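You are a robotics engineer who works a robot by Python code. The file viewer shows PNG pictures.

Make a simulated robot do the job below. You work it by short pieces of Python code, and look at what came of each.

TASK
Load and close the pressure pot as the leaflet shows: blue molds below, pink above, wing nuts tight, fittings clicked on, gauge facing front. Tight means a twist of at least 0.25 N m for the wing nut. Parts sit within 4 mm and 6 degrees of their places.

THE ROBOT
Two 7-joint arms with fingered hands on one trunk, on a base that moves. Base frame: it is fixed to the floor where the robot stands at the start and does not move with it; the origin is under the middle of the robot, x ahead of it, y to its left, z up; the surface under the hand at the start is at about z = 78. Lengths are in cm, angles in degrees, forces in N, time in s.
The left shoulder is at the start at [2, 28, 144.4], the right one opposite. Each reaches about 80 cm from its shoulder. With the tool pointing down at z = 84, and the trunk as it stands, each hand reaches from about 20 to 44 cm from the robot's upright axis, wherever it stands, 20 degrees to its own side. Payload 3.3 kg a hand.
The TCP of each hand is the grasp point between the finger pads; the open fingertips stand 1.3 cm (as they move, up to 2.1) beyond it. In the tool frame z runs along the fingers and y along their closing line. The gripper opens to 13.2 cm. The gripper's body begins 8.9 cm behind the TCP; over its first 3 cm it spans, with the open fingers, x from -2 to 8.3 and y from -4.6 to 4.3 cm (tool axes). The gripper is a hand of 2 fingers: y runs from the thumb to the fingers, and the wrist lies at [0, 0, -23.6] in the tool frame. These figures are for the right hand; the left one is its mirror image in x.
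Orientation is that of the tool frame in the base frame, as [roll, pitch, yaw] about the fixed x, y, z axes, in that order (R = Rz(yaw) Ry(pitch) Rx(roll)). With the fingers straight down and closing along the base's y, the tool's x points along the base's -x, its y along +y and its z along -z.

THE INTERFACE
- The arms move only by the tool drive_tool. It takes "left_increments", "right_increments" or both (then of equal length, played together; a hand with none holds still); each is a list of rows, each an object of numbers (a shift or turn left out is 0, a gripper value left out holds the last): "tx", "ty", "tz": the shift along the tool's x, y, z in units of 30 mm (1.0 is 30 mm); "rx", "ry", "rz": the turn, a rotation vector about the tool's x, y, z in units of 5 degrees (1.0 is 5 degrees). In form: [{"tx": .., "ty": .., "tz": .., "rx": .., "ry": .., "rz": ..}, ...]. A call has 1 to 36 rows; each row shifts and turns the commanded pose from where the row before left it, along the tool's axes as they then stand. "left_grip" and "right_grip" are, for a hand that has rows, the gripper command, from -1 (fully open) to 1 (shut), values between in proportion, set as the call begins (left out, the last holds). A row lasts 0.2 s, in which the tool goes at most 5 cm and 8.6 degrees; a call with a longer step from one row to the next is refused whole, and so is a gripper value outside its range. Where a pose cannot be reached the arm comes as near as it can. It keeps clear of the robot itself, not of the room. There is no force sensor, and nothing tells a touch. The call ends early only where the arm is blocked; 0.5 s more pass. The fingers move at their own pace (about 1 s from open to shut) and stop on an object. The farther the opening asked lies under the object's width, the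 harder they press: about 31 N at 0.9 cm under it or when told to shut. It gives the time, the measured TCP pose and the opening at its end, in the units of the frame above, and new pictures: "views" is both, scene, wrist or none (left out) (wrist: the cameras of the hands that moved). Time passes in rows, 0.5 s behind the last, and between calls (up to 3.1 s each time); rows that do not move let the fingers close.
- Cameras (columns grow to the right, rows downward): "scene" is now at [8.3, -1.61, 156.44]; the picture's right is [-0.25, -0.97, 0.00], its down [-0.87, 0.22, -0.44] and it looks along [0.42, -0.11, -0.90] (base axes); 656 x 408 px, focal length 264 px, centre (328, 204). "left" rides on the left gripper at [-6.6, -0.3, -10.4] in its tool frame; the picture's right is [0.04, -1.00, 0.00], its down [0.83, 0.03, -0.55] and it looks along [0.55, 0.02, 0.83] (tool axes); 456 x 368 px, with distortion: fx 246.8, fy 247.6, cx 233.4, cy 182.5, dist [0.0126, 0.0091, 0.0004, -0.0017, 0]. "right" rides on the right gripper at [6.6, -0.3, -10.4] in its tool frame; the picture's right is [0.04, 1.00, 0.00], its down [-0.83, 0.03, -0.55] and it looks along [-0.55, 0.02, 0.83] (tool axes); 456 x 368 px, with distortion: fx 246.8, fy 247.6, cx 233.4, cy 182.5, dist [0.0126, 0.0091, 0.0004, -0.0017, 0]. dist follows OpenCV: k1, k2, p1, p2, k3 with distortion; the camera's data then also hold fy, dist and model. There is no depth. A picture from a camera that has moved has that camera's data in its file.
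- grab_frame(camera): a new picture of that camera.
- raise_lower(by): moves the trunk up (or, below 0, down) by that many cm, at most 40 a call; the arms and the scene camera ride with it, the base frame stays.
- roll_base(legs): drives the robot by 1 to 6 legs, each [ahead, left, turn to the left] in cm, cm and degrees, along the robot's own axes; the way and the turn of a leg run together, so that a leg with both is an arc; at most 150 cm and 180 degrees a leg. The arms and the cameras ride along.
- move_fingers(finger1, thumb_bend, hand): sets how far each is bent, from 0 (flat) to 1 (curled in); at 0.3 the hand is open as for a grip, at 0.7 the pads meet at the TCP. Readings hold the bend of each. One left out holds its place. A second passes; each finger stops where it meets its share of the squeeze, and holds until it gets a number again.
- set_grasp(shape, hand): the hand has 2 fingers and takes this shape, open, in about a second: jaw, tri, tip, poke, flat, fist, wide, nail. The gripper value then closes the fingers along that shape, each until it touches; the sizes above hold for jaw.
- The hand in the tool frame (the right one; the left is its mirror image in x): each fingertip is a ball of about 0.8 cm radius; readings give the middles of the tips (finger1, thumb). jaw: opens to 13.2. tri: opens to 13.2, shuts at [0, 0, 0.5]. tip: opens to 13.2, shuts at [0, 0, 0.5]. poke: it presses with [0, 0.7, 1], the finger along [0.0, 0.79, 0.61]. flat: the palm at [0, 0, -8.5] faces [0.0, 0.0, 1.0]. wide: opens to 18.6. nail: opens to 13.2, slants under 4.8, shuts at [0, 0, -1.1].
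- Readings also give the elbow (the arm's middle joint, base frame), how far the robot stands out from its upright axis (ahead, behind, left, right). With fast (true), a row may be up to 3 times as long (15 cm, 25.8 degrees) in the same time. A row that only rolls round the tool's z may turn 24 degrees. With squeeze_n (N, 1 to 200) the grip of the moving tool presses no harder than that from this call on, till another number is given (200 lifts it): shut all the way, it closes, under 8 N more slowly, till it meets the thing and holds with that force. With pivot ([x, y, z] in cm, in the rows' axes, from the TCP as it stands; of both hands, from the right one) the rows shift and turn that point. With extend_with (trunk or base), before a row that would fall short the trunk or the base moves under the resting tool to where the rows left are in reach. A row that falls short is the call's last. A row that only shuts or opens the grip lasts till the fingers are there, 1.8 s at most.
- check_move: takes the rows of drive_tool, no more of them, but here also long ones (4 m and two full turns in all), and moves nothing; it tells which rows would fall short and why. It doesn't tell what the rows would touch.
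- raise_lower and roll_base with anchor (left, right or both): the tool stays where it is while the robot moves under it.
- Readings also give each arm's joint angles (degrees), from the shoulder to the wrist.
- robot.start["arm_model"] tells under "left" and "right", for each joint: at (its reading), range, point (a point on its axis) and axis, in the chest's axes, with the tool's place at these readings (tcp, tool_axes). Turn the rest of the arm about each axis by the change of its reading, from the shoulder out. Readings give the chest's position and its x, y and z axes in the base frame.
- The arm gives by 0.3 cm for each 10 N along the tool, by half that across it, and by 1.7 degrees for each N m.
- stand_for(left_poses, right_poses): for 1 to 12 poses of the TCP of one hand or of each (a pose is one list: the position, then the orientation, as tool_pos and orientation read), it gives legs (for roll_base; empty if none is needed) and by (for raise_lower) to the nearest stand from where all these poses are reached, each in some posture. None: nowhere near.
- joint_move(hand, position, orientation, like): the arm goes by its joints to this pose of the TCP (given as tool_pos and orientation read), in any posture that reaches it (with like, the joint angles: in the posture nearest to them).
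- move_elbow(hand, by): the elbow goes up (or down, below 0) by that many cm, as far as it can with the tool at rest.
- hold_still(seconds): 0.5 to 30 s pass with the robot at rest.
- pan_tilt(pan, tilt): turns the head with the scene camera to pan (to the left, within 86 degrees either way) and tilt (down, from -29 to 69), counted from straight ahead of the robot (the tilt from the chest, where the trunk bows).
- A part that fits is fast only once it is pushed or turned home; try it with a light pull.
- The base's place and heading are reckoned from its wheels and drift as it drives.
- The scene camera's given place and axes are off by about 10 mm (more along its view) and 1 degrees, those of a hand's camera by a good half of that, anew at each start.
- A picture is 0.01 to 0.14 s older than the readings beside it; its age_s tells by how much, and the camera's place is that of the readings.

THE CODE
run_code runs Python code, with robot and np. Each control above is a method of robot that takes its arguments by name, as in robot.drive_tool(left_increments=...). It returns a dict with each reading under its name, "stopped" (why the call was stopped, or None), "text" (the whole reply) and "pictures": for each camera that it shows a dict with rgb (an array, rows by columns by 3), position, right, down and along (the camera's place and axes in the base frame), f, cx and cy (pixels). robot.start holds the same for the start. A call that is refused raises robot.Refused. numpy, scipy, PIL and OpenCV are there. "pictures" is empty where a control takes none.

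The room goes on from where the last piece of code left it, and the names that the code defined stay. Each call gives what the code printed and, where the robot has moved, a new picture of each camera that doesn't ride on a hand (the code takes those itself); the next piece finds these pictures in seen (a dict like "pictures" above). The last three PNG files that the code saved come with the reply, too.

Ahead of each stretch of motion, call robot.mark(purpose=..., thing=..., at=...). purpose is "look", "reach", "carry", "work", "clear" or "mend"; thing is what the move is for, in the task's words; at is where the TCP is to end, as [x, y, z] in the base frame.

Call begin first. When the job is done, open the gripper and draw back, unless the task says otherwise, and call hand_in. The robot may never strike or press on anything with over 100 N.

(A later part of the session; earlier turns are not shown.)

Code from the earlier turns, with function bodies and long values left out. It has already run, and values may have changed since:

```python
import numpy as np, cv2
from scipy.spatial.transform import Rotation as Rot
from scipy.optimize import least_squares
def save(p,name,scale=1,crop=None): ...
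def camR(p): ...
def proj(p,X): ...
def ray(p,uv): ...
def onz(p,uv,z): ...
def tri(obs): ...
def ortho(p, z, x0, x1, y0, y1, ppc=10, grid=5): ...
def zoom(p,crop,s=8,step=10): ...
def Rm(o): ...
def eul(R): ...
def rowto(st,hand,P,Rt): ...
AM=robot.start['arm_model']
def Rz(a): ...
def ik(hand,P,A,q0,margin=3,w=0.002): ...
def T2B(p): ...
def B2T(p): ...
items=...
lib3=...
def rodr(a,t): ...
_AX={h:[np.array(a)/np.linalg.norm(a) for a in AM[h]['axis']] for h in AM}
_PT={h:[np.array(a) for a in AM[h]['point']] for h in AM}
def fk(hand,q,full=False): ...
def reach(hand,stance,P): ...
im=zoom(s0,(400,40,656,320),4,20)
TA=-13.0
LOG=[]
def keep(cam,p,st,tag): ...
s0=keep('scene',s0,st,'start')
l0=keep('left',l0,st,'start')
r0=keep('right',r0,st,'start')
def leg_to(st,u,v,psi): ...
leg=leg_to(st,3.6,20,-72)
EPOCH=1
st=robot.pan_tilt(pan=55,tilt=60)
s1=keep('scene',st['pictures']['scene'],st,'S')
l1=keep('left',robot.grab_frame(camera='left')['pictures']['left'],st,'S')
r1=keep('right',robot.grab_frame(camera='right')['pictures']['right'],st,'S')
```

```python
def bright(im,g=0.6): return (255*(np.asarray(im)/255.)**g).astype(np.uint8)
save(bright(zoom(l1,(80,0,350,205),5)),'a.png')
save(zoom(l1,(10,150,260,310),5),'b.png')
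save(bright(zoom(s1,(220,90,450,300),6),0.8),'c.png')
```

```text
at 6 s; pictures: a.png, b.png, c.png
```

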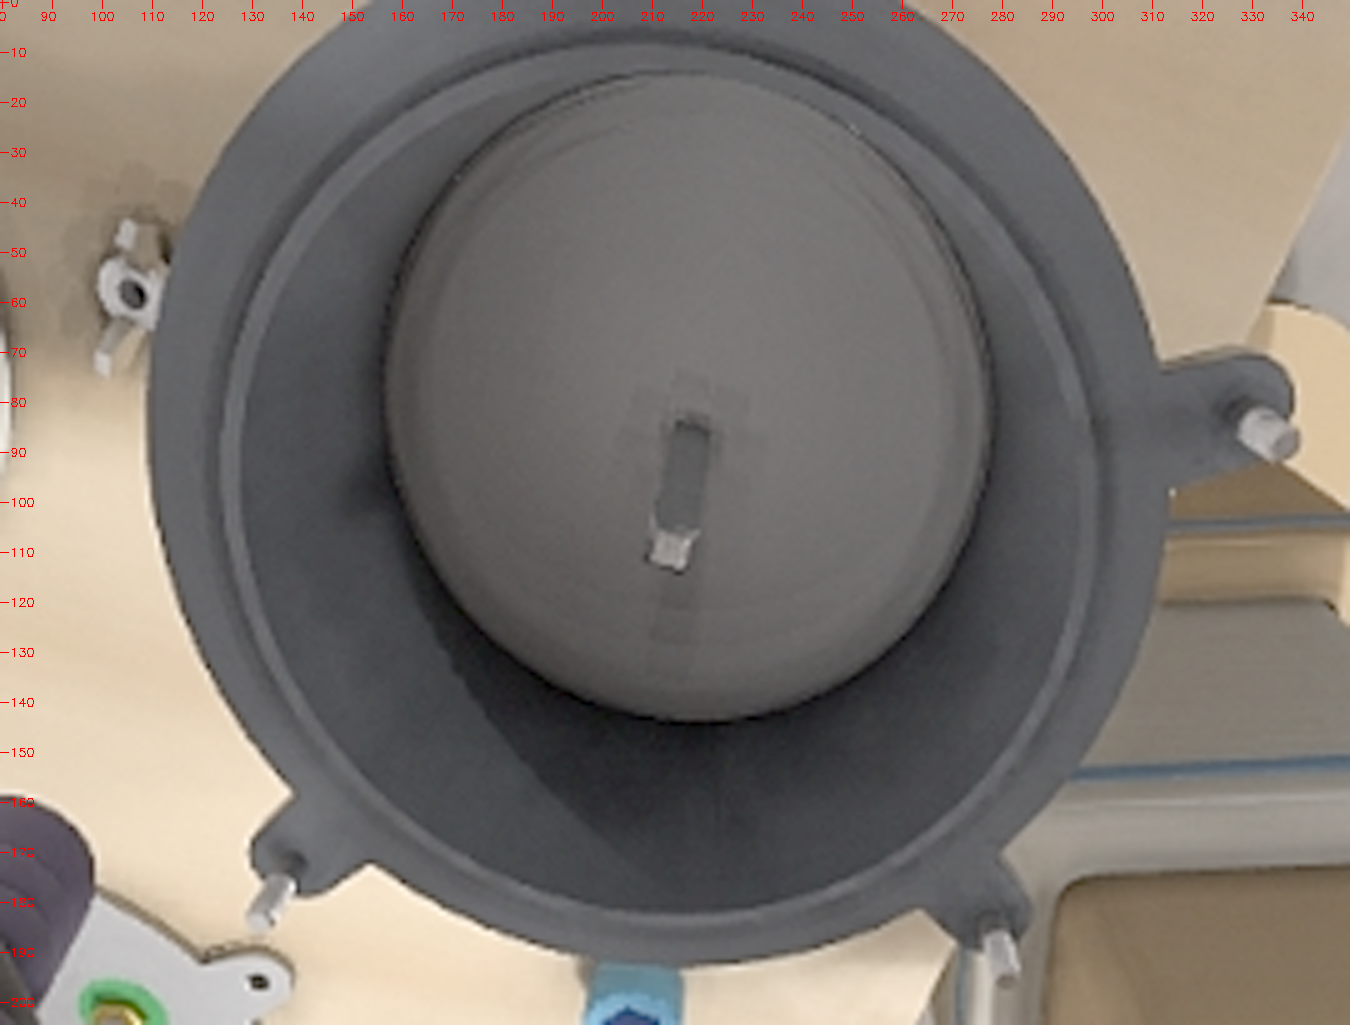

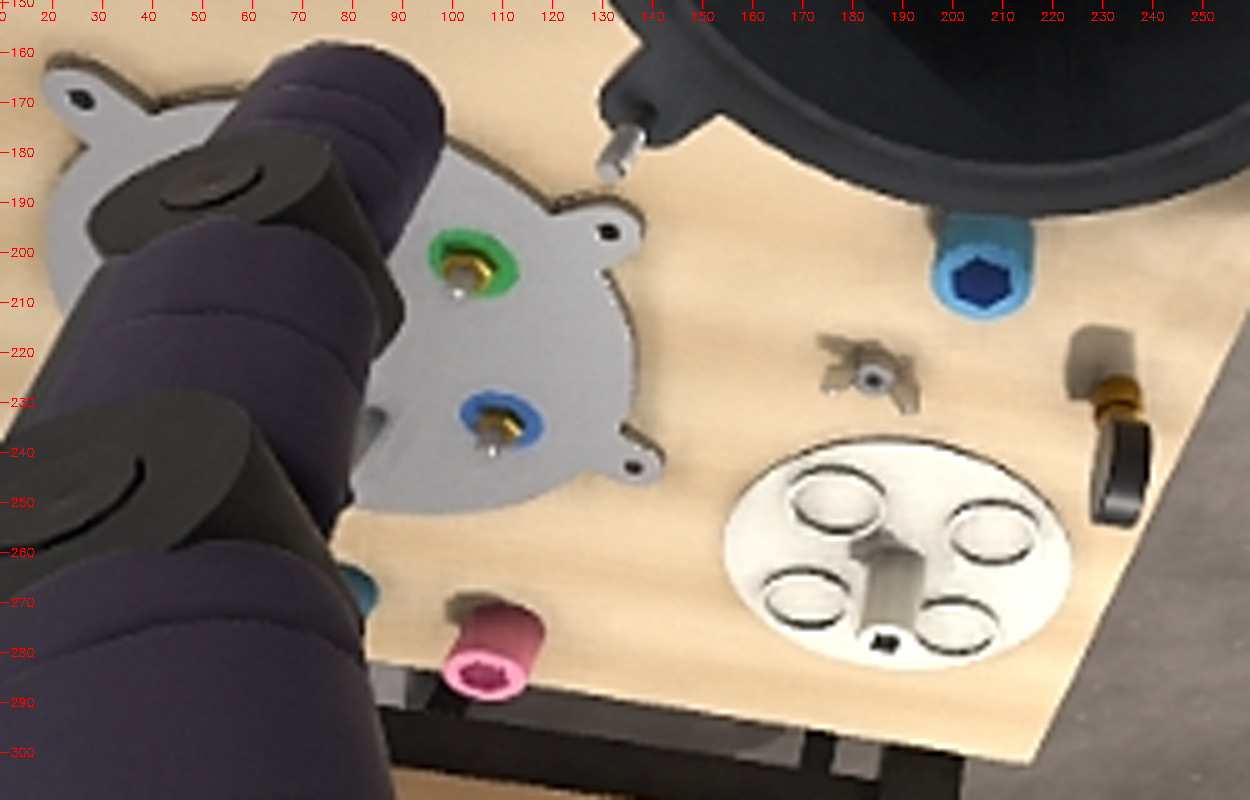

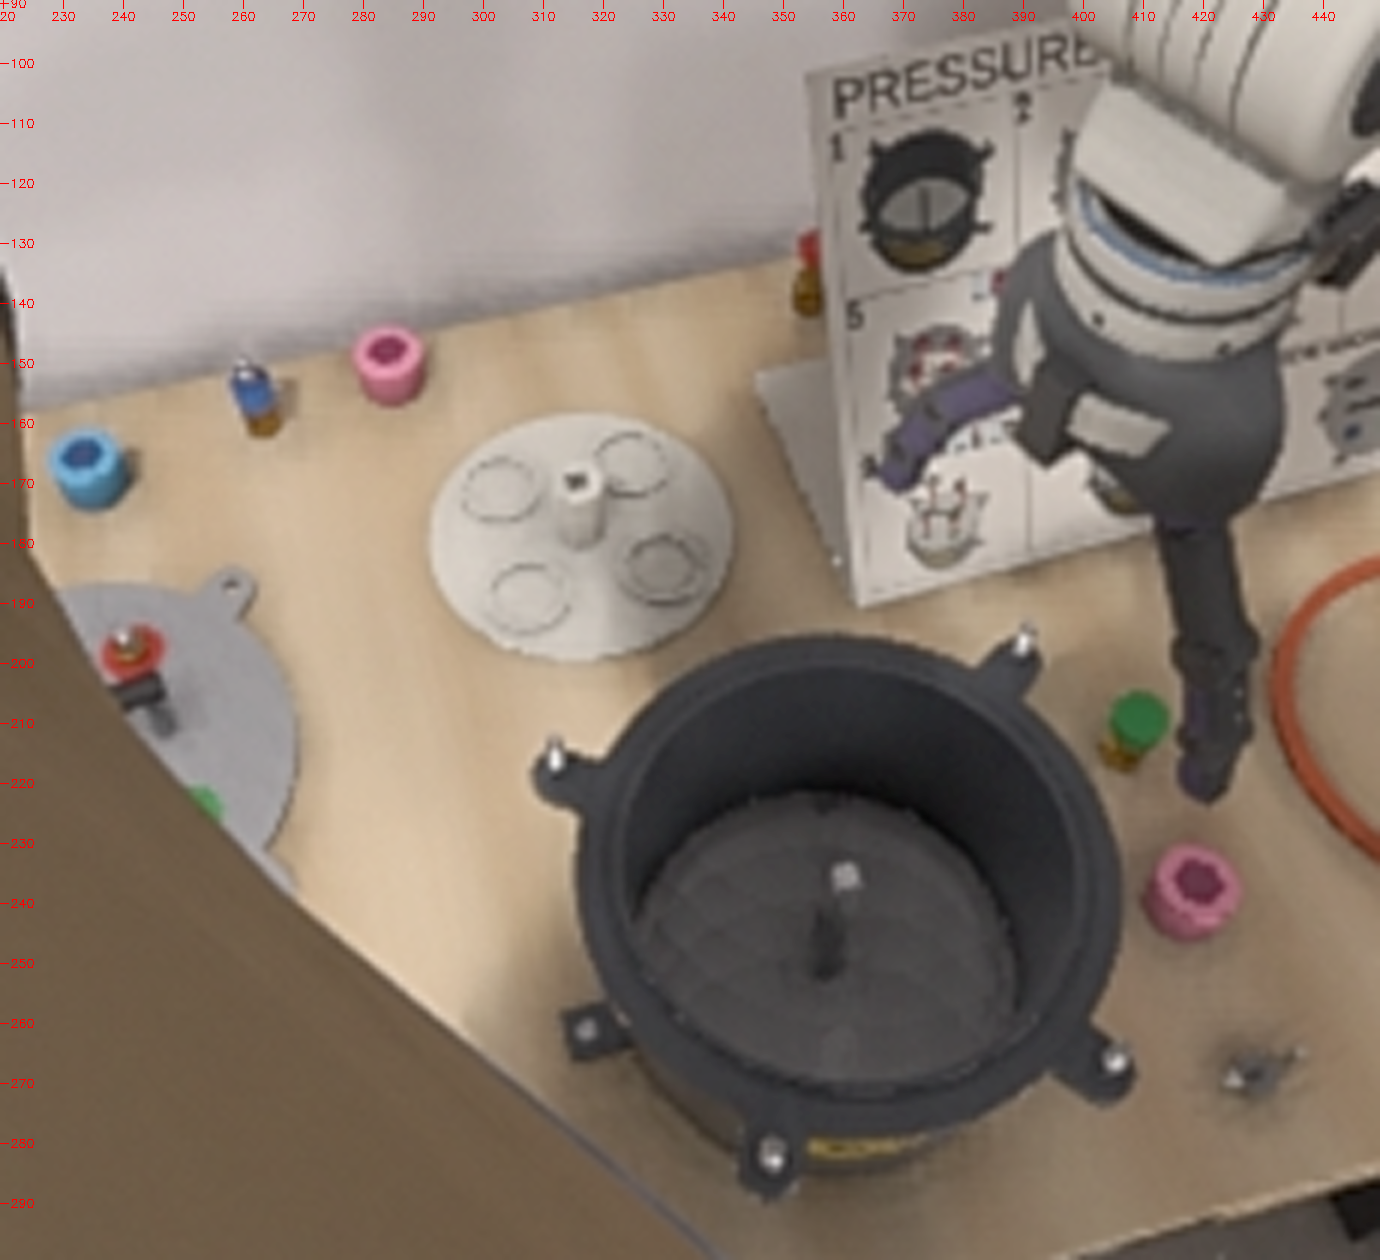

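```python
ba=r'''
from scipy.ndimage import map_coordinates, gaussian_filter
PAR={}; PRI={}; BLK={}; FIX=set()
def par(n,v,s=None,reset=False):
    if n in PAR and not reset: return
    v=np.atleast_1d(np.array(v,float)); PAR[n]=v.copy()
    PRI[n]=(v.copy(),np.broadcast_to(np.array(50. if s is None else s,float),v.shape).copy())
def rv(v):
    t=np.linalg.norm(v)
    return np.eye(3) if t<1e-12 else rodr(v/t,t)
def camnames(p):
    if 'id' not in p: p['id']=[i for i,q in enumerate(LOG) if q is p][0]
    if 'R0' not in p: p['R0']=camR(p)
    n=['cam_'+p['cam'],'ep%d'%p['epoch'],'pic%d'%p['id']]
    par(n[0],np.zeros(6),[1,1,1.5,1,1,1] if p['cam']=='scene' else [.6,.6,.8,.6,.6,.6])
    par(n[1],np.zeros(3),[1.,1.,1.])
    par(n[2],np.zeros(6),[.03,.03,.03,.06,.06,.06] if p['cam']!='scene' else [.1,.1,.1,.15,.15,.15])
    return n
def truecam(p,c=None,e=None,n=None):
    if c is None: c,e,n=[PAR[k] for k in camnames(p)]
    R0=p['R0']; d=c+n
    pos=p['position']+R0.T@d[:3]; R=rv(np.radians(d[3:]))@R0
    E=rodr(np.array([0,0,1.]),np.radians(e[2])); C0=np.array([36.,-10,0])
    pos=E@(pos-C0)+C0+[e[0],e[1],0]; R=R@E.T
    q={k:p[k] for k in('f','cx','cy','fy','dist','rgb') if k in p}
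    q.update(position=pos,R=R,right=R[0],down=R[1],along=R[2]); return q
def camR(p):
    if 'R' in p: return p['R']
    M=np.array([p['right'],p['down'],p['along']],float); U,_,Vt=np.linalg.svd(M); return U@Vt
def to_ep(X,ep):   # world -> frame the robot reads in that epoch
    e=PAR['ep%d'%ep]; E=Rz(e[2]); C0=np.array([36.,-10,0]); return (np.asarray(X,float)-C0-[e[0],e[1],0])@E+C0
def from_ep(X,ep):
    e=PAR['ep%d'%ep]; E=Rz(e[2]); C0=np.array([36.,-10,0]); return (np.asarray(X,float)-C0)@E.T+C0+[e[0],e[1],0]
class F:   # feature: names of parameters, fn(t,*values)->points
    def __init__(s,name,names,fn): s.name=name; s.names=names; s.fn=fn
    def __call__(s,t=0): return s.fn(t,*[PAR[n] for n in s.names])
def addpt(p,f,uv,sig=.5,t=0):
    cn=camnames(p); uv=np.array(uv,float)
    BLK[(p['id'],f.name,str(t))]=(cn+f.names,lambda c,e,n,*v:((proj(truecam(p,c,e,n),f.fn(t,*v))-uv)/sig).ravel(),sig)
def pt(name,obs,sig=.5):
    if name not in PAR: par(name,tri([(truecam(p),uv) for p,uv in obs])[0])
    f=F(name,[name],lambda t,v:v)
    for p,uv in obs: addpt(p,f,uv,sig)
    return f
def fingermask(p):
    im=np.asarray(p['rgb']).astype(int); r,g,b=im[...,0],im[...,1],im[...,2]
    m=((b-g>10)&(r-g>3)&(b>=r)&(b<170)).astype(np.uint8)
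    m=cv2.morphologyEx(m,cv2.MORPH_OPEN,np.ones((5,5),np.uint8)); return cv2.dilate(m,np.ones((9,9),np.uint8))
def edges(p,f,t,w=2.5,thr=4,pol=0,chan=None,ok=None):
    q=truecam(p); uv=proj(q,f(t)); d=proj(q,f(t+1e-3))-uv; d/=np.linalg.norm(d,axis=1)[:,None]+1e-12; nn=np.stack([-d[:,1],d[:,0]],1)
    im=np.asarray(p['rgb']).astype(float); H,W=im.shape[:2]
    s=np.arange(-w-1,w+1.01,.25)
    prof=0
    for o in(-1,0,1):
        P=uv[:,None,:]+s[None,:,None]*nn[:,None,:]+o*d[:,None,:]
        prof=prof+np.stack([map_coordinates(im[...,c],[P[...,1],P[...,0]],order=3,mode='nearest') for c in range(3)],-1)/3
    g=(prof[:,4:]-prof[:,:-4]); ss=s[2:-2]
    if pol or chan is not None:
        g=g@np.array(chan if chan is not None else [1/3]*3); g=g*pol if pol else np.abs(g)
    else: g=np.linalg.norm(g,axis=-1)/1.732
    k=g.argmax(1); i=np.arange(len(k)); good=(k>0)&(k<len(ss)-1)&(g[i,k]>thr)&(uv[:,0]>w+2)&(uv[:,0]<W-w-3)&(uv[:,1]>w+2)&(uv[:,1]<H-w-3)
    k=np.clip(k,1,len(ss)-2); a,b,c=g[i,k-1],g[i,k],g[i,k+1]; off=ss[k]+.25*np.clip((a-c)/(2*(a-2*b+c)-1e-9),-1,1)
    e=uv+off[:,None]*nn
    if p['cam']!='scene':
        if 'fm' not in p: p['fm']=fingermask(p)
        good&=p['fm'][np.clip(uv[:,1],0,H-1).astype(int),np.clip(uv[:,0],0,W-1).astype(int)]==0
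    if ok is not None: good&=ok(uv)
    return t[good],e[good],nn[good]
EDG={}
def addedge(p,f,t,sig=.6,**kw):
    cn=camnames(p); t,e,nn=edges(p,f,np.array(t,float),**kw); key=(p['id'],f.name,'e')
    if len(t)<3: BLK.pop(key,None); EDG.pop(key,None); return 0
    EDG[key]=(e,f)
    BLK[key]=(cn+f.names,lambda c,ee,n,*v:((proj(truecam(p,c,ee,n),f.fn(t,*v))-e)*nn).sum(1)/sig,sig); return len(t)
def solve(it=6,free=None,keys=None,c=1.5,verbose=False):
    keys=list(BLK) if keys is None else keys
    names=sorted({n for k in keys for n in BLK[k][0] if n not in FIX and (free is None or n in free)})
    off={}; N=0
    for n in names: off[n]=N; N+=len(PAR[n])
    for _ in range(it):
        H=np.zeros((N,N)); g=np.zeros(N)
        for n in names:
            m,s=PRI[n]; i=np.arange(len(m))+off[n]; H[i,i]+=1/s**2; g[i]+=(PAR[n]-m)/s**2
        for k in keys:
            ns,fn,_s=BLK[k]
            if not any(n in off for n in ns): continue
            v=[PAR[n].copy() for n in ns]; r=fn(*v); J=[]; idx=[]
            for a,n in enumerate(ns):
                if n not in off: continue
                for j in range(len(v[a])):
                    v[a][j]+=1e-4; J.append((fn(*v)-r)/1e-4); v[a][j]-=1e-4; idx.append(off[n]+j)
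            J=np.array(J).T; w=1/(1+(r/c)**2) if k[2]=='e' else 1/np.sqrt(1+(r/2)**2)
            H[np.ix_(idx,idx)]+=J.T@(J*w[:,None]); g[idx]+=J.T@(r*w)
        dx=-np.linalg.solve(H,g)
        for n in names: PAR[n]=PAR[n]+dx[off[n]:off[n]+len(PAR[n])]
        if np.abs(dx).max()<2e-3: break
    C=np.sqrt(np.diag(np.linalg.inv(H)))
    for n in names: SD[n]=C[off[n]:off[n]+len(PAR[n])]
SD={}
def show(*ns):
    for n in PAR:
        if any(n.startswith(a) for a in ns): print('%-12s'%n,PAR[n],'+-',SD.get(n))
def resid(th=0,ids=None):
    for k,(ns,fn,s) in BLK.items():
        if ids is not None and k[0] not in ids: continue
        r=fn(*[PAR[n] for n in ns])*s
        if k[2]=='e':
            if np.median(np.abs(r))>=th: print(k,len(r),'med|r| %.2f mean %.2f'%(np.median(np.abs(r)),np.median(r)))
        elif np.abs(r).max()>=th: print(k,r)
TT=np.linspace(0,2*np.pi,90,endpoint=False)
def circ(cx,cy,z,r,t): 
    t=np.asarray(t,float); return np.stack([cx+r*np.cos(t),cy+r*np.sin(t),z+0*t],-1)
def overlay(p,crop=None,s=3,curves=(),g=0.8,det=True):
    H,W=p['rgb'].shape[:2]; crop=crop or (0,0,W,H); crop=(max(int(crop[0]),0),max(int(crop[1]),0),min(int(crop[2]),W),min(int(crop[3]),H))
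    im=(255*(zoom(p,crop,s,10 if s>3 else 20)/255.)**g).astype(np.uint8); q=truecam(p); T=lambda uv:((np.atleast_2d(uv)-crop[:2]+.5)*s-.5)
    if det:
        for k,(e,f) in EDG.items():
            if k[0]==p['id'] and k in BLK:
                for a in T(e): cv2.circle(im,(int(round(a[0])),int(round(a[1]))),1,(255,0,0),-1)
    for X in curves:
        for a in T(proj(q,X)):
            if abs(a).max()<1e4: cv2.circle(im,(int(round(a[0])),int(round(a[1]))),1,(0,255,0),-1)
    return im
'''
open('ba.py','w').write(ba); exec(ba)
for p in LOG: camnames(p)
FIX.add('ep1')
pt('post',[(s0,(324.7,218.5)),(r0,(231,43.5)),(l1,(213.5,110)),(s1,(360.4,235.4))])
pt('sBL',[(s0,(282.3,186.3)),(r0,(300,144)),(l1,(131.6,183.5)),(s1,(311.6,213))],.7)
pt('sBR',[(s0,(366.3,184.2)),(r0,(114.5,93)),(s1,(391,194.3))],.7)
pt('sFL',[(s0,(294.3,258)),(l1,(281,195)),(s1,(348.3,280.5))],.7)
pt('sFR',[(s0,(356.5,257)),(l1,(336,88.5)),(s1,(406.2,264.6))],.7)
c=lambda x,y:(130+x/7-.5,105+y/7-.5)
pt('hubA',[(s0,c(255,992)),(l0,(118.5,9)),(l1,(186.6,277.8))])
pt('hubB',[(s0,c(1257,290)),(r0,(215.5,208.8)),(s1,(315.5,169.8))])
pt('b1t',[(s0,c(820,977)),(l0,(287.3,41)),(l1,(205.8,206.2)),(r0,(384,57.4))])
pt('n1t',[(s0,c(641,927)),(r0,(411.5,91.5)),(l1,(184,225.2))])
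pt('lidFR',[(s0,c(793,677)),(r0,(346,147.6)),(l1,(131.3,196))])
pt('lidFL',[(r0,(416.8,155)),(l1,(136.2,243))])
pt('lidBR',[(s0,c(857,329)),(r0,(299.8,219.7)),(l1,(26,169.4)),(s1,(258,186.8))])
pt('p4t',[(r0,(235.3,254.6)),(s1,(284,147.8)),(s0,c(1098,97))],.8)
pt('b4t',[(s0,c(731,157)),(r0,(310.6,259.8)),(s1,(233.3,165.1))])
pt('b3t',[(s0,c(561,125)),(r0,(339,271.3))])
pt('b2t',[(s0,c(209,441)),(r0,(435.7,228))])
pt('p1t',[(s0,(390.7,234.8)),(s1,(419.3,236.5)),(r1,(373,130))],.7)
pt('n2t',[(s0,(391.1,268.6)),(r1,(326,103))],.7)
pt('bolt',[(l0,(362.3,25.5)),(s1,(317.3,261))])
solve(15); show('cam','ep','post','s','hub','b','n','lid','p4','p1'); resid(0.8)
```

```text
cam_scene    [ 1.05  0.1   0.08 -0.97 -0.26 -0.08] +- [0.51 0.53 0.65 0.39 0.4  0.34]
ep0          [0.64 0.72 1.65] +- [0.29 0.32 0.22]
cam_left     [-0.24 -0.06  0.56  0.1   0.01 -0.48] +- [0.38 0.48 0.48 0.34 0.33 0.41]
cam_right    [ 0.13  0.39 -0.23  0.32 -0.22  0.08] +- [0.35 0.4  0.48 0.35 0.35 0.34]
ep1          [0. 0. 0.] +- None
post         [36.84 -8.72 90.18] +- [0.4  0.36 0.72]
sBL          [47.07  0.89 94.22] +- [0.52 0.34 0.69]
sBR          [ 42.35 -21.53  94.41] +- [0.53 0.6  0.95]
sFL          [26.71  1.   94.2 ] +- [0.3  0.29 0.7 ]
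sFR          [ 23.66 -13.52  94.08] +- [0.31 0.39 0.7 ]
hubA         [41.79 37.23 82.73] +- [0.55 0.53 0.92]
hubB         [ 68.35 -10.    82.73] +- [1.14 0.51 1.21]
b1t          [37.83 14.82 81.06] +- [0.43 0.29 0.81]
n1t          [42.85 22.96 78.8 ] +- [0.52 0.42 0.94]
lidFR        [54.12 15.38 78.6 ] +- [0.68 0.42 0.95]
lidFL        [54.75 30.03 78.7 ] +- [0.82 1.   1.31]
lidBR        [73.68 10.43 78.74] +- [1.01 0.47 0.95]
p4t          [84.97 -4.43 80.74] +- [1.67 0.56 1.42]
b4t          [85.31 15.41 80.87] +- [1.3  0.57 1.05]
b3t          [89.39 24.23 80.92] +- [1.49 0.75 1.16]
b2t          [71.84 41.51 81.07] +- [1.03 0.8  1.02]
p1t          [ 31.02 -27.64  81.32] +- [0.53 0.62 1.03]
n2t          [ 21.69 -25.04  79.35] +- [0.56 0.61 1.46]
bolt         [39.32  3.57 78.74] +- [0.44 0.34 0.94]
at 6 s; pictures: none, as the robot has not moved
```

```python
par('potc',PAR['post'][:2]); 
q=truecam(l1)
for uv,z in [((109,85),91.5),((313,95),91.5),((127.5,90),92),((295,95),92),((124,90),92),((157,75),78.8),((278,80),78.8),((218,143.5),78.8)]:
    X=onz(q,uv,z); print(uv,X,np.hypot(*(X[:2]-PAR['potc'])))
par('rimo',[91.5,12.3]); par('lipi',[92,10]); par('floor',[78.8,10])
rimo=F('rimo',['potc','rimo'],lambda t,c,a:circ(c[0],c[1],a[0],a[1],t))
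lipi=F('lipi',['potc','lipi'],lambda t,c,a:circ(c[0],c[1],a[0],a[1],t))
floor=F('floor',['potc','floor','lipi'],lambda t,c,a,b:circ(c[0],c[1],a[0],b[1],t))
par('tA',list(PAR['hubA'][:2])+[0]); par('tB',list(PAR['hubB'][:2])+[0])
par('tdisc',[78.4,9.25]); par('thub',[82.8,1.55]); par('tring',[78.7,5.6,2.4])
def mk_tray(n):
    d=F(n+'disc',[n,'tdisc'],lambda t,c,a:circ(c[0],c[1],a[0],a[1],t))
    h=F(n+'hub',[n,'thub'],lambda t,c,a:circ(c[0],c[1],a[0],a[1],t))
    rs=[F(n+'ring%d'%i,[n,'tring'],lambda t,c,a,i=i:circ(c[0]+a[1]*np.cos(np.radians(c[2]+45+90*i)),c[1]+a[1]*np.sin(np.radians(c[2]+45+90*i)),a[0],a[2],t)) for i in range(4)]
    return d,h,rs
TAf=mk_tray('tA'); TBf=mk_tray('tB')
for p,uv,n in [(l0,(103,33.5),'tA'),(l0,(160,48),'tA'),(r0,(203,176),'tB'),(r0,(239.5,185.5),'tB'),(l1,(47,93),'tB'),(l1,(42,37),'tB')]:
    X=onz(truecam(p),uv,78.6)[:2]-PAR[n][:2]; print(n,np.hypot(*X),np.degrees(np.arctan2(X[1],X[0]))%90-45)
cur=lambda:[rimo(TT),lipi(TT),floor(TT),TAf[0](TT),TAf[1](TT),TBf[0](TT),TBf[1](TT)]
save(overlay(l1,curves=cur()),'a.png'); save(overlay(r0,curves=cur()),'b.png'); save(overlay(s0,(120,100,420,300),4,curves=cur()),'c.png')
```

```text
(109, 85) [ 48.95 -10.87  91.5 ] 12.296478776503777
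(313, 95) [ 25.04 -12.06  91.5 ] 12.256605844725906
(127.5, 90) [ 46.73 -10.65  92.  ] 10.079482259852199
(295, 95) [ 27.32 -11.97  92.  ] 10.054142166969347
(124, 90) [ 47.13 -10.61  92.  ] 10.462330625086135
(157, 75) [46.7  -9.84 78.8 ] 9.91911663701909
(278, 80) [ 27.07 -10.99  78.8 ] 10.0335167409267
(218, 143.5) [36.18  1.21 78.8 ] 9.953056479413256
tA 5.451454127342723 -14.003567963755984
tA 5.840777062356533 -9.557742016858754
tB 6.252465262039067 -15.553434543920474
tB 6.087393273328132 -9.402570032604714
tB 5.915640387613157 -11.095701992593348
tB 6.184475686133671 -12.988409694420994
at 6 s; pictures: a.png, b.png, c.png
```

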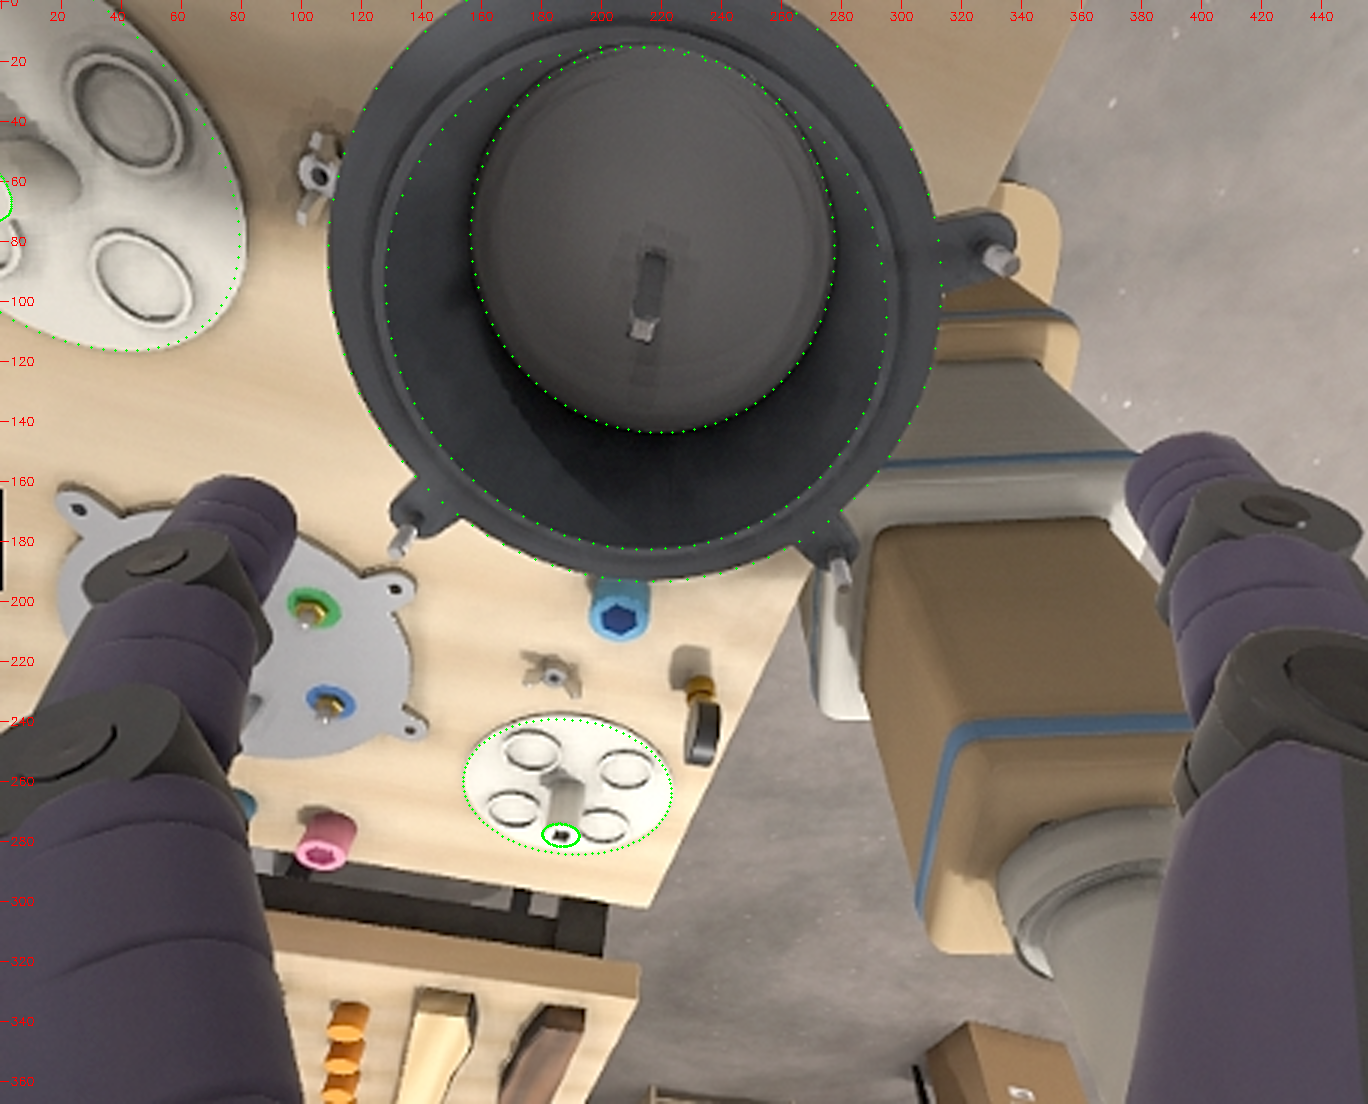

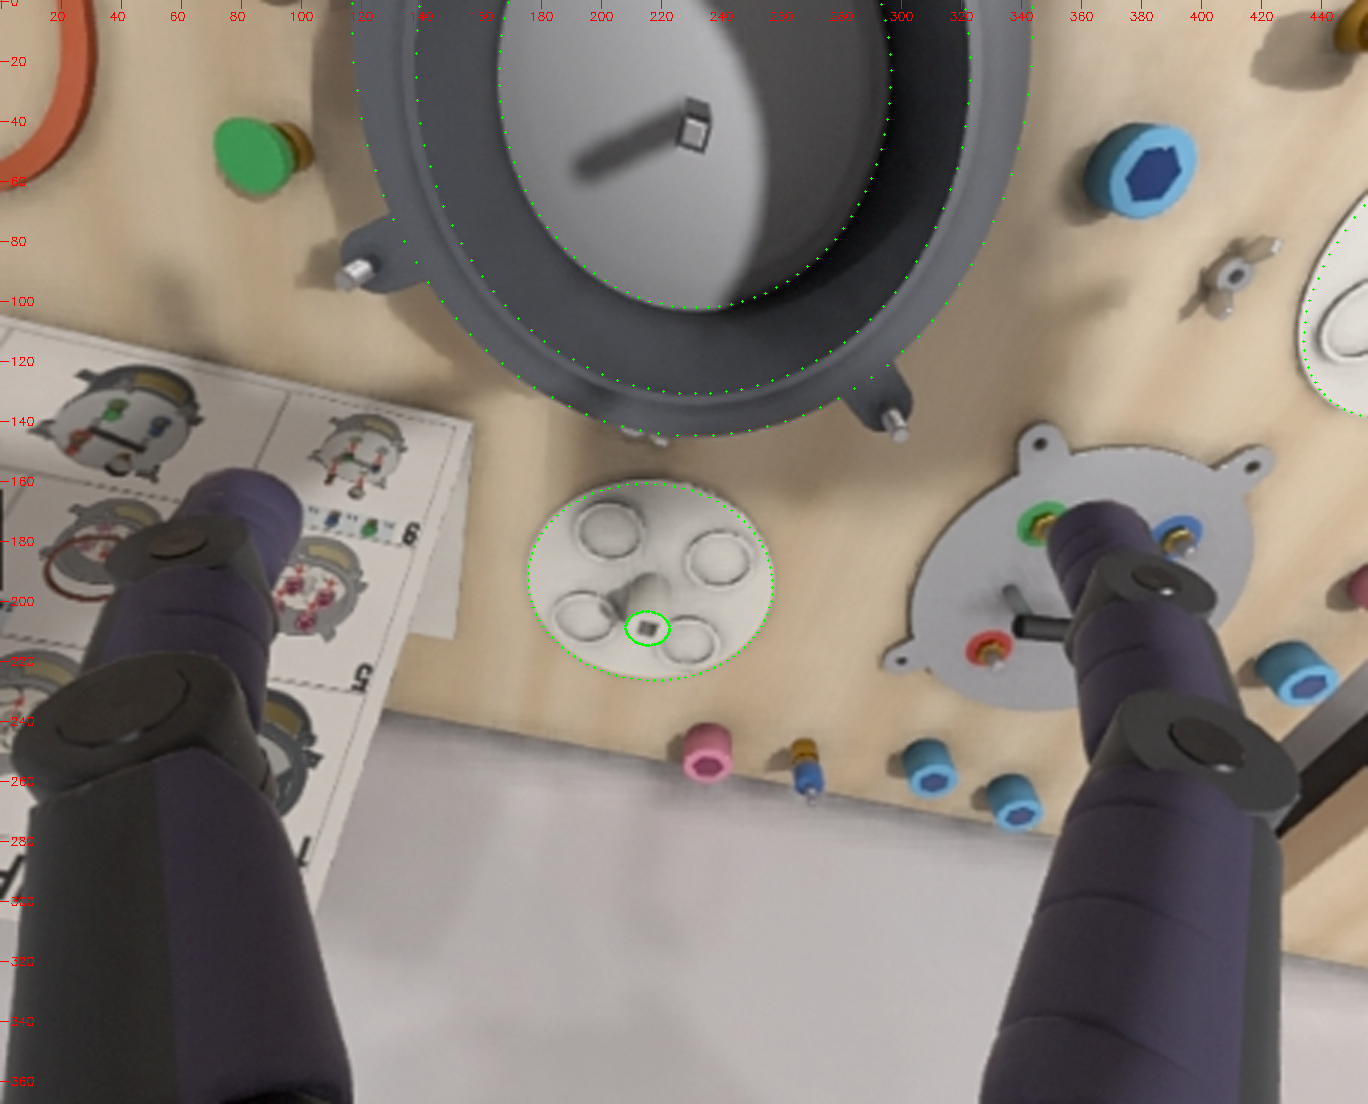

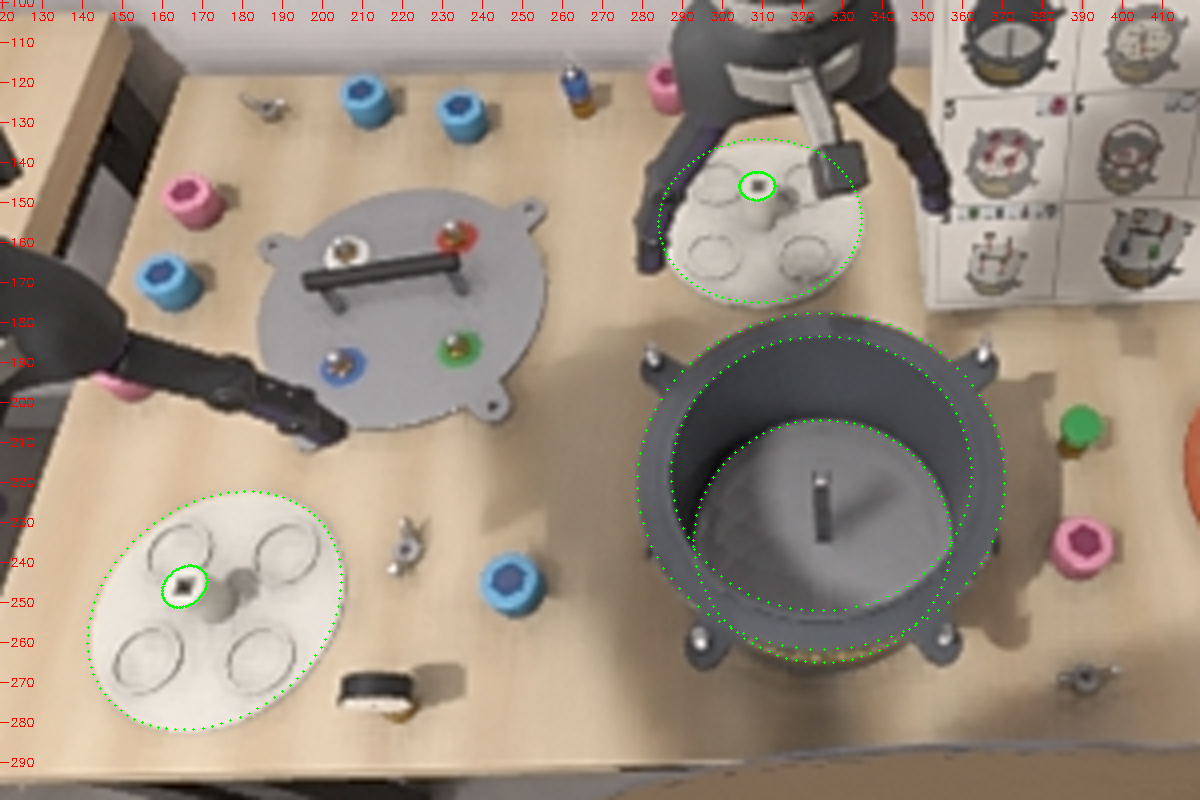

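```python
PAR['tA'][2]=-12; PAR['tB'][2]=-12; PAR['tring'][1]=5.9
def farside(p,c,t,lim=0.0):
    q=truecam(p); d=np.array(c[:2])-q['position'][:2]
    return t
def vis_outer(p,f,t):   # part of an outer top edge that is a silhouette
    q=truecam(p); X=f(t); n=np.stack([np.cos(t),np.sin(t)],1)
    return t[((q['position'][:2]-X[:,:2])*n).sum(1)<0]
def vis_floor(p,t):
    q=truecam(p); X=floor(t); zl=PAR['lipi'][0]; s=(zl-X[:,2])/(q['position'][2]-X[:,2]); Y=X+(q['position']-X)*s[:,None]
    return t[np.hypot(*(Y[:,:2]-PAR['potc']).T)<PAR['lipi'][1]-.25]
def nolug(t):
    a=[np.arctan2(*(PAR[k][:2]-PAR['potc'])[::-1]) for k in('sBL','sBR','sFL','sFR')]
    return t[np.min([np.abs(np.angle(np.exp(1j*(t-b)))) for b in a],0)>.17]
def potedges(p,w=2,fl=True):
    addedge(p,rimo,nolug(vis_outer(p,rimo,TT)),w=w,thr=8,pol=1)
    addedge(p,lipi,TT,w=w,thr=2.5,pol=1,sig=.8)
    if fl: addedge(p,floor,vis_floor(p,TT),w=w,thr=4,pol=-1,sig=1)
def trayedges(p,Tf,w=2,hub=True):
    addedge(p,Tf[0],TT,w=w,thr=6,pol=-1,chan=[0,.2,.8])
for it in range(3):
    for p in [s0,r0,l1,s1]: potedges(p)
    potedges(l0,fl=False)
    for p in [s0,l0,l1,r0]: trayedges(p,TAf)
    for p in [s0,r0,l1,s1]: trayedges(p,TBf)
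    BLK[('tie','post','p')]=(['post','potc'],lambda a,b:(a[:2]-b)/.03,.03)
    BLK[('tie','hA','p')]=(['hubA','tA','thub'],lambda a,b,c:(a-[b[0],b[1],c[0]])/.03,.03)
    BLK[('tie','hB','p')]=(['hubB','tB','thub'],lambda a,b,c:(a-[b[0],b[1],c[0]])/.03,.03)
    solve(6)
show('cam','ep','po','s','rim','lip','floor','t'); resid(.3)
mv=r'''
def Rtool(hand,ca,tx=0,ty=0):
    yaw=ca+180 if hand=='left' else ca
    return rv(np.radians([tx,ty,0.]))@Rz(yaw)@np.diag([1.,-1,-1])
CA={'left':-81.9,'right':98.1}
def pose6(st,hand):
    R=Rm(st[hand+'_orientation']); z=-R[:,2]; ax=np.cross([0,0,1.],z); s=np.linalg.norm(ax)
    tv=ax/s*np.arctan2(s,z[2]) if s>1e-9 else np.zeros(3)
    R2=rv(-tv)@R; yaw=np.degrees(np.arctan2(R2[1,0],R2[0,0])); ca=yaw-180 if hand=='left' else yaw
    ca=CA[hand]+(ca-CA[hand]+180)%360-180
    return np.r_[st[hand+'_tool_pos'],ca,np.degrees(tv[:2])]
def mkpath(start,wps,v=4.2,blend=6.,acc=1.4,wmax=8.0):
    # wps: list of 6-vectors or (6-vector, speed)
    W=[np.array(start,float)]; V=[]
    for w in wps:
        if isinstance(w,tuple): V.append(w[1]); w=w[0]
        else: V.append(v)
        W.append(np.r_[np.array(w,float),np.zeros(6-len(w))])
    met=lambda d:np.maximum(np.linalg.norm(d[...,:3],axis=-1),np.linalg.norm(d[...,3:],axis=-1)*4.2/wmax)
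    Ls=[max(met(W[i+1]-W[i]),1e-6) for i in range(len(V))]
    bl=[blend]*(len(W)-2) if np.isscalar(blend) else blend
    b=[0]+[min(bl[i-1],Ls[i-1]*(.5 if i>1 else .8),Ls[i]*(.5 if i<len(V)-1 else .8)) for i in range(1,len(V))]+[0]
    P=[W[0]]; S=[V[0]]
    for i in range(len(V)):
        d=(W[i+1]-W[i])/Ls[i]; a=W[i]+d*b[i]; e=W[i+1]-d*b[i+1]
        for s in np.linspace(0,1,60)[1:]: P.append(a+(e-a)*s); S.append(V[i])
        if i<len(V)-1:
            n=W[i+1]+(W[i+2]-W[i+1])/Ls[i+1]*b[i+1]
            for s in np.linspace(0,1,40)[1:]: P.append((1-s)**2*e+2*s*(1-s)*W[i+1]+s*s*n); S.append(V[i]*(1-s)+V[i+1]*s)
    P=np.array(P); S=np.array(S,float); ds=met(np.diff(P,axis=0))+1e-9; S[0]=min(S[0],.5); S[-1]=min(S[-1],.4)
    for i in range(1,len(S)): S[i]=min(S[i],np.sqrt(S[i-1]**2+2*acc*ds[i-1]))
    for i in range(len(S)-2,-1,-1): S[i]=min(S[i],np.sqrt(S[i+1]**2+2*acc*ds[i]))
    T=np.r_[0,np.cumsum(2*ds/(S[1:]+S[:-1]))]; n=max(1,int(np.ceil(T[-1]-.05)))
    tt=np.linspace(0,T[-1],n+1)
    return np.stack([np.interp(tt,T,P[:,j]) for j in range(6)],1)
def torows(hand,P):
    rows=[]
    for a,b in zip(P[:-1],P[1:]):
        Ra=Rtool(hand,*a[3:]); Rb=Rtool(hand,*b[3:]); t=Ra.T@(b[:3]-a[:3])/3; r=Rot.from_matrix(Ra.T@Rb).as_rotvec(degrees=True)/5
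        rows.append({k:round(float(x),5) for k,x in zip(['tx','ty','tz','rx','ry','rz'],np.r_[t,r])})
    return rows
def gval(gap): return float(np.clip(1-gap/6.6,-1,1))
def brief(hand='left'):
    print('t=%.1f'%st['time_s'],hand,pose6(st,hand),'gap',st[hand+'_finger_gap'],'tips',st[hand+'_fingertips'],'q',st[hand+'_joint angles'],'elbow',st[hand+'_elbow'],'chest z',st['chest position'][2],'STOP: '+str(st['stopped']) if st['stopped'] else '')
def go(wps,hand='left',gap=None,sq=None,check=False,start=None,**kw):
    global st
    P=mkpath(pose6(st,hand) if start is None else start,wps,**kw); rows=torows(hand,P)
    if check:
        print(len(rows),'rows;',robot.check_move(**{hand+'_increments':rows[:36]})['text'].split('\n')[0]); return P
    for i in range(0,len(rows),36):
        a={hand+'_increments':rows[i:i+36]}
        if gap is not None: a[hand+'_grip']=gval(gap)
        if sq is not None: a['squeeze_n']=sq
        st=robot.drive_tool(**a); CA[hand]=P[min(i+36,len(rows))][3]
        if st['stopped']: print(st['text']); break
    brief(hand); print('   rows',len(rows),'err',pose6(st,hand)-P[-1])
    return not st['stopped']
def grip(gap,hand='left',sq=None):
    global st
    a={hand+'_increments':[{}],hand+'_grip':gval(gap)}
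    if sq is not None: a['squeeze_n']=sq
    st=robot.drive_tool(**a); brief(hand)
def shot(cam='left',tag=''):
    p=keep(cam,robot.grab_frame(camera=cam)['pictures'][cam],st,tag); camnames(p); return p
def simq(P,hand='left',q=None,dz=0):
    q=np.array(st[hand+'_joint angles'] if q is None else q,float); C=np.array(st['chest position'])+[0,0,dz]; A=np.array(st['chest axes']).T; out=[]
    for w in P:
        q,e,a=ik(hand,A.T@(w[:3]-C),A.T@Rtool(hand,*w[3:]),q); el=A@fk(hand,q,True)[2][3]+C; out.append(np.r_[w[:4],q,e,a,el])
    return np.array(out)
'''
open('mv.py','w').write(mv); exec(mv)
print(pose6(st,'left'),pose6(st,'right'))
tA=PAR['tA']
wps=[[52,0,108,-25],[57,18,104,25],[50,35,99,80],[tA[0]+1,tA[1],94,100]]
P=go(wps,check=True); print(np.round(simq(P)[::2]))
```

```text
cam_scene    [ 1.31  0.01  0.19 -0.91 -0.06 -0.16] +- [0.22 0.34 0.53 0.14 0.21 0.31]
ep0          [0.78 0.64 1.87] +- [0.23 0.27 0.1 ]
cam_left     [-0.33 -0.08  0.52  0.22 -0.11 -0.43] +- [0.34 0.46 0.45 0.09 0.21 0.29]
cam_right    [ 0.15  0.31 -0.34  0.29 -0.28 -0.14] +- [0.29 0.38 0.45 0.1  0.21 0.29]
ep1          [0. 0. 0.] +- None
post         [36.86 -8.72 90.33] +- [0.35 0.33 0.65]
sBL          [47.02  0.86 94.39] +- [0.45 0.32 0.64]
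sBR          [ 42.28 -21.4   94.68] +- [0.48 0.54 0.88]
sFL          [26.77  0.92 94.39] +- [0.26 0.26 0.63]
sFR          [ 23.75 -13.53  94.25] +- [0.28 0.35 0.63]
potc         [36.87 -8.72] +- [0.35 0.33]
rimo         [91.52 12.31] +- [0.63 0.14]
lipi         [92.03 10.05] +- [0.62 0.12]
floor        [78.75 10.  ] +- [ 0.73 50.  ]
tA           [41.65 37.04  0.  ] +- [ 0.4   0.39 50.  ]
tB           [68.01 -9.88  0.  ] +- [ 0.67  0.45 50.  ]
tdisc        [78.39  9.25] +- [0.74 0.11]
thub         [83.13  1.55] +- [ 0.7 50. ]
tring        [78.7  5.9  2.4] +- None
(2, 'post', '0') [-0.12  0.46]
(0, 'sBR', '0') [-0.37  0.67]
(0, 'sFR', '0') [-0.38  0.14]
(3, 'sFR', '0') [ 0.37 -0.14]
(0, 'hubB', '0') [-0.15  0.37]
(1, 'b1t', '0') [-0.05  0.35]
(2, 'b1t', '0') [-0.16  0.38]
(2, 'n1t', '0') [-0.35  0.01]
(4, 'n1t', '0') [0.2  0.37]
(0, 'lidBR', '0') [-0.06  0.33]
(0, 'b4t', '0') [ 0.17 -0.65]
(3, 'b4t', '0') [-0.02  0.42]
(0, 'b2t', '0') [0.04 0.36]
(1, 'rimo', 'e') 3 med|r| 0.71 mean -0.71
[ 34.53 -12.52 111.91 -81.8    0.08   0.11] [  4.18 -22.07 112.67  98.1    0.     0.  ]
26 rows; left hand would fall short: row 22, 23, 24, 25, 26 (row 22: joint 2, 3 at its end (1 is at the shoulder); short by 2.0 cm and 5.0 degrees; another posture of the arm reaches the last pose; with extend_with the robot looks for a place from which the rows are in reach)
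[[  35.  -13.  112.  -82.  106.   28. -118.  113.  -66.    5.  -97.    0.    0.   51.   -4.  150.]
 [  37.  -11.  111.  -75.  105.   33. -118.  117.  -67.    3.  -92.    0.    0.   53.   -2.  150.]
 [  41.   -8.  110.  -60.  105.   44. -121.  124.  -67.   -2.  -82.    0.    0.   57.    1.  149.]
 [  46.   -4.  109.  -45.  106.   56. -124.  128.  -68.   -6.  -75.    0.    0.   61.    6.  148.]
 [  50.   -1.  108.  -29.  107.   69. -127.  129.  -69.   -9.  -71.    0.    0.   64.   12.  146.]
 [  53.    4.  107.  -14.  107.   83. -129.  132.  -72.  -13.  -65.    0.    0.   65.   19.  144.]
 [  55.   10.  106.    2.  106.   98. -129.  135.  -75.  -18.  -61.    0.    0.   64.   26.  142.]
 [  56.   15.  105.   17.  102.  114. -127.  135.  -75.  -21.  -61.    0.    0.   62.   34.  141.]
 [  56.   20.  103.   33.  100.  128. -127.  135.  -72.  -25.  -60.    0.    0.   58.   39.  140.]
 [  54.   25.  102.   48.   98.  141. -130.  135.  -68.  -28.  -60.    0.    0.   53.   44.  140.]
 [  52.   30.  101.   63.   84.  144. -140.  133.  -43.  -29.  -61.    0.    0.   51.   46.  144.]
 [  50.   34.   99.   79.   80.  144. -144.  130.  -37.  -25.  -51.    2.    3.   51.   46.  146.]
 [  45.   36.   96.   94.   84.  144. -144.  129.  -45.  -25.  -32.    6.    8.   51.   46.  145.]
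 [  43.   37.   94.  100.   86.  144. -144.  129.  -49.  -25.  -24.    8.   10.   51.   46.  144.]]
at 6 s; pictures: scene
```

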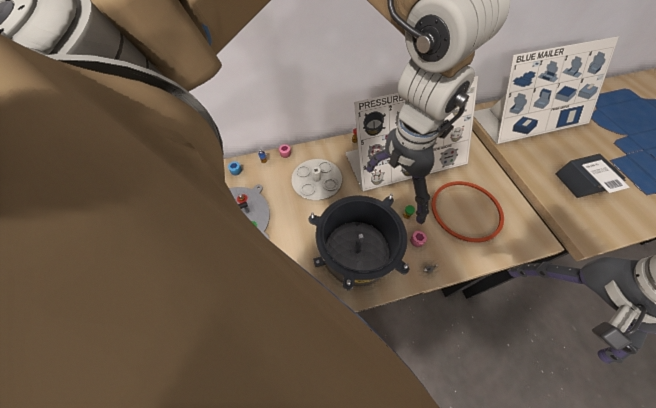

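```python
def manifold(P,dz=0,hand='left',tilt=(0,0),ca=None,step=15,show_=True):
    C=np.array(st['chest position'])+[0,0,dz]; A=np.array(st['chest axes']).T; pc=A.T@(np.array(P[:3],float)-C)
    zt=A.T@Rtool(hand,0,*tilt)[:,2]; m=AM[hand]; rg=np.array(m['range']); res=[]
    idx=[0,1,3,4,5]; lo=rg[idx,0]+2; hi=rg[idx,1]-2
    for j3 in range(-145,146,step):
        got=[]
        for s in [[100,50,100,-60,0],[60,120,120,-40,0],[-20,30,110,0,-60],[20,60,90,0,-80],[80,100,120,60,0]]:
            def f(x):
                p,a=fk(hand,np.r_[x[:2],j3,x[2:],0]); return np.r_[p-pc,(a[:,2]-zt)*30]
            r=least_squares(f,np.clip(s,lo+.1,hi-.1),bounds=(lo,hi),max_nfev=25)
            if np.linalg.norm(r.fun)<.05 and not any(np.abs(r.x-g).max()<3 for g in got):
                got.append(r.x); q=np.r_[r.x[:2],j3,r.x[2:],0]; p,a,pts,_=fk(hand,q,True); R=A@a
                ca0=np.degrees(np.arctan2(-R[1,0],-R[0,0]))
                res.append(np.r_[q[:6],ca0,A@pts[3]+C])
    res=np.array(res)
    if show_: print(P,dz,'\n',np.round(res).astype(int))
    return res
for P,dz in [([41.65,37,82.6],0),([41.65,37,94],0),([41.65,37,82.6],-10),([37.8,14.8,80.5],0),([36.9,-8.7,101],0),([36.9,-8.7,83],0)]: manifold(P,dz,step=20)
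```

```text
[41.65, 37, 82.6] 0 
 [[   6   45 -145   92   48  -46   94   55   23  123]
 [  -5   51 -125   92   43  -40  104   56   27  125]
 [ -18   54 -105   93   38  -36  113   57   30  126]
 [ -31   54  -85   94   33  -33  121   56   33  128]
 [ -44   52  -65   94   27  -30  129   55   36  129]
 [ -55   46  -45   95   19  -28  138   53   40  130]
 [ -64   36  -25   95    9  -26  150   49   43  131]
 [ -61  -10   35   94  -31  -32 -163   29   44  128]
 [ -51  -21   55   93  -40  -38 -148   25   40  125]
 [ 162  126   75   93   38  -36  113   57   30  126]
 [ 149  126   95   94   33  -33  121   56   33  128]
 [ 136  128  115   94   27  -30  129   55   36  129]
 [ 125  134  135   95   19  -28  138   53   40  130]]
[41.65, 37, 94] 0 
 [[  -2   58 -145  119   78  -43  133   59   27  128]
 [ -15   64 -125  120   69  -41  136   60   29  130]
 [ -30   66 -105  121   61  -39  139   60   32  132]
 [ -45   67  -85  121   54  -37  141   60   34  134]
 [ -60   65  -65  121   47  -36  143   59   36  136]
 [ 165  116   55  120   69  -41  136   60   29  130]
 [ 151  114   75  121   61  -39  139   60   32  132]
 [ 135  113   95  121   54  -37  141   60   34  134]
 [ 120  115  115  121   47  -36  143   59   36  136]
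 [ 106  120  135  122   38  -34  146   58   39  138]]
[41.65, 37, 82.6] -10 
 [[   0   57 -145  116   74  -45  128   59   26  117]
 [ -13   63 -125  117   65  -41  132   60   29  120]
 [ -28   65 -105  117   58  -39  135   60   31  122]
 [ -43   66  -85  118   51  -37  138   60   34  123]
 [ -58   64  -65  118   44  -36  141   59   36  125]
 [ 167  117   55  117   65  -41  132   60   29  120]
 [ 152  115   75  117   58  -39  135   60   31  122]
 [ 137  114   95  118   51  -37  138   60   34  123]
 [ 122  116  115  118   44  -36  141   59   36  125]
 [ 109  122  135  119   35  -34  145   57   39  127]
 [  14  -20  135  119   38  -96   -3   29   15  107]]
[37.8, 14.8, 80.5] 0 
 [[  46   32 -145   99   -9  -45   47   52    6  125]
 [  35   42 -125   99  -13  -46   63   55   11  124]
 [  22   47 -105   99  -16  -48   76   56   16  124]
 [   8   48  -85   99  -18  -50   88   56   20  123]
 [  -6   46  -65   99  -19  -52  100   55   24  122]
 [ -20   41  -45   99  -19  -54  115   52   29  122]
 [ -31   29  -25   99  -17  -57  137   47   34  121]
 [ -38   10   -5   99  -10  -60  170   38   37  120]
 [ -36  -14   15   99    5  -60 -147   27   34  120]
 [ 160  139  135   99  -19  -54  115   52   29  122]]
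[36.9, -8.7, 101] 0 
 [[ 101   22 -145  113  -39   -8   16   49   -5  147]
 [  90   32 -125  111  -57  -12   22   53   -3  143]
 [  77   37 -105  109  -72  -17   27   54   -1  138]]
[36.9, -8.7, 83] 0 
 [[  68   14 -145   74  -27   -7   31   45   -4  131]
 [  61   21 -125   72  -39  -13   45   47   -2  129]
 [  52   25 -105   69  -48  -21   58   49    1  127]
 [  42   27  -85   67  -54  -30   70   49    4  124]
 [  32   26  -65   66  -58  -40   82   48    7  122]
 [  23   23  -45   66  -58  -52   96   47    9  120]
 [  14   16  -25   68  -53  -64  116   44   12  117]
 [   2   -4   -5   75   16  -77 -162   34   17  115]
 [  11  -20   15   67   54  -63 -109   28   11  118]]
at 6 s; pictures: none, as the robot has not moved
```

```python
M=manifold([57,16,102],0,step=15)
def jsim(q1,hand='left',n=8):
    q0=np.array(st[hand+'_joint angles']); C=np.array(st['chest position']); A=np.array(st['chest axes']).T
    for s in np.linspace(0,1,n+1):
        p,a,pts,_=fk(hand,q0+(np.array(q1)-q0)*s,True); print(np.round(A@p+C),'tilt',round(np.degrees(np.arccos(-(A@a)[2,2]))),'elbow',np.round(A@pts[3]+C))
def qfor(w,seed,hand='left',dz=0):
    C=np.array(st['chest position'])+[0,0,dz]; A=np.array(st['chest axes']).T; w=np.r_[w,np.zeros(6-len(w))]
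    return ik(hand,A.T@(w[:3]-C),A.T@Rtool(hand,*w[3:]),seed)
q,e,a=qfor([57,16,102,20],[45,75,-120,130,-10,-50,-50]); print(q,e,a); jsim(q)
P=mkpath([57,16,102,20,0,0],[[53,33,98,75],[tA[0]+1,tA[1],94,100],[tA[0],tA[1],83,100]]); print(np.round(simq(P,q=q)[::2]))
```

```text
[57, 16, 102] 0 
 [[  94  112 -130  130  -62  -23   86   62   33  142]
 [  69  106 -115  130  -49  -22   84   63   30  145]
 [  48  105 -100  130  -41  -22   83   64   28  147]
 [  27  104  -85  130  -35  -21   83   64   26  148]
 [   7  106  -70  130  -28  -21   82   64   24  150]
 [ -16  109  -55  131  -18  -20   80   64   21  151]
 [  85   26  125  129   66  -24   69   54   -2  141]
 [ 164   71  125  130  -18  -20   80   64   21  151]]
[  47.8   104.63 -100.2   130.12  -41.3   -21.53  -63.5 ] 0.0008025065793329783 0.0012750230066036253
code17:6: RuntimeWarning: invalid value encountered in arccos
  p,a,pts,_=fk(hand,q0+(np.array(q1)-q0)*s,True); print(np.round(A@p+C),'tilt',round(np.degrees(np.arccos(-(A@a)[2,2]))),'elbow',np.round(A@pts[3]+C))
Traceback (most recent call last):
  File "code17", line 10, in <module>
    q,e,a=qfor([57,16,102,20],[45,75,-120,130,-10,-50,-50]); print(q,e,a); jsim(q)
                                                                           ~~~~^^^
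  File "code17", line 6, in jsim
    p,a,pts,_=fk(hand,q0+(np.array(q1)-q0)*s,True); print(np.round(A@p+C),'tilt',round(np.degrees(np.arccos(-(A@a)[2,2]))),'elbow',np.round(A@pts[3]+C))
                                                                                 ~~~~~^^^^^^^^^^^^^^^^^^^^^^^^^^^^^^^^^^^^
ValueError: cannot convert float NaN to integer
at 6 s; pictures: none, as the robot has not moved
```

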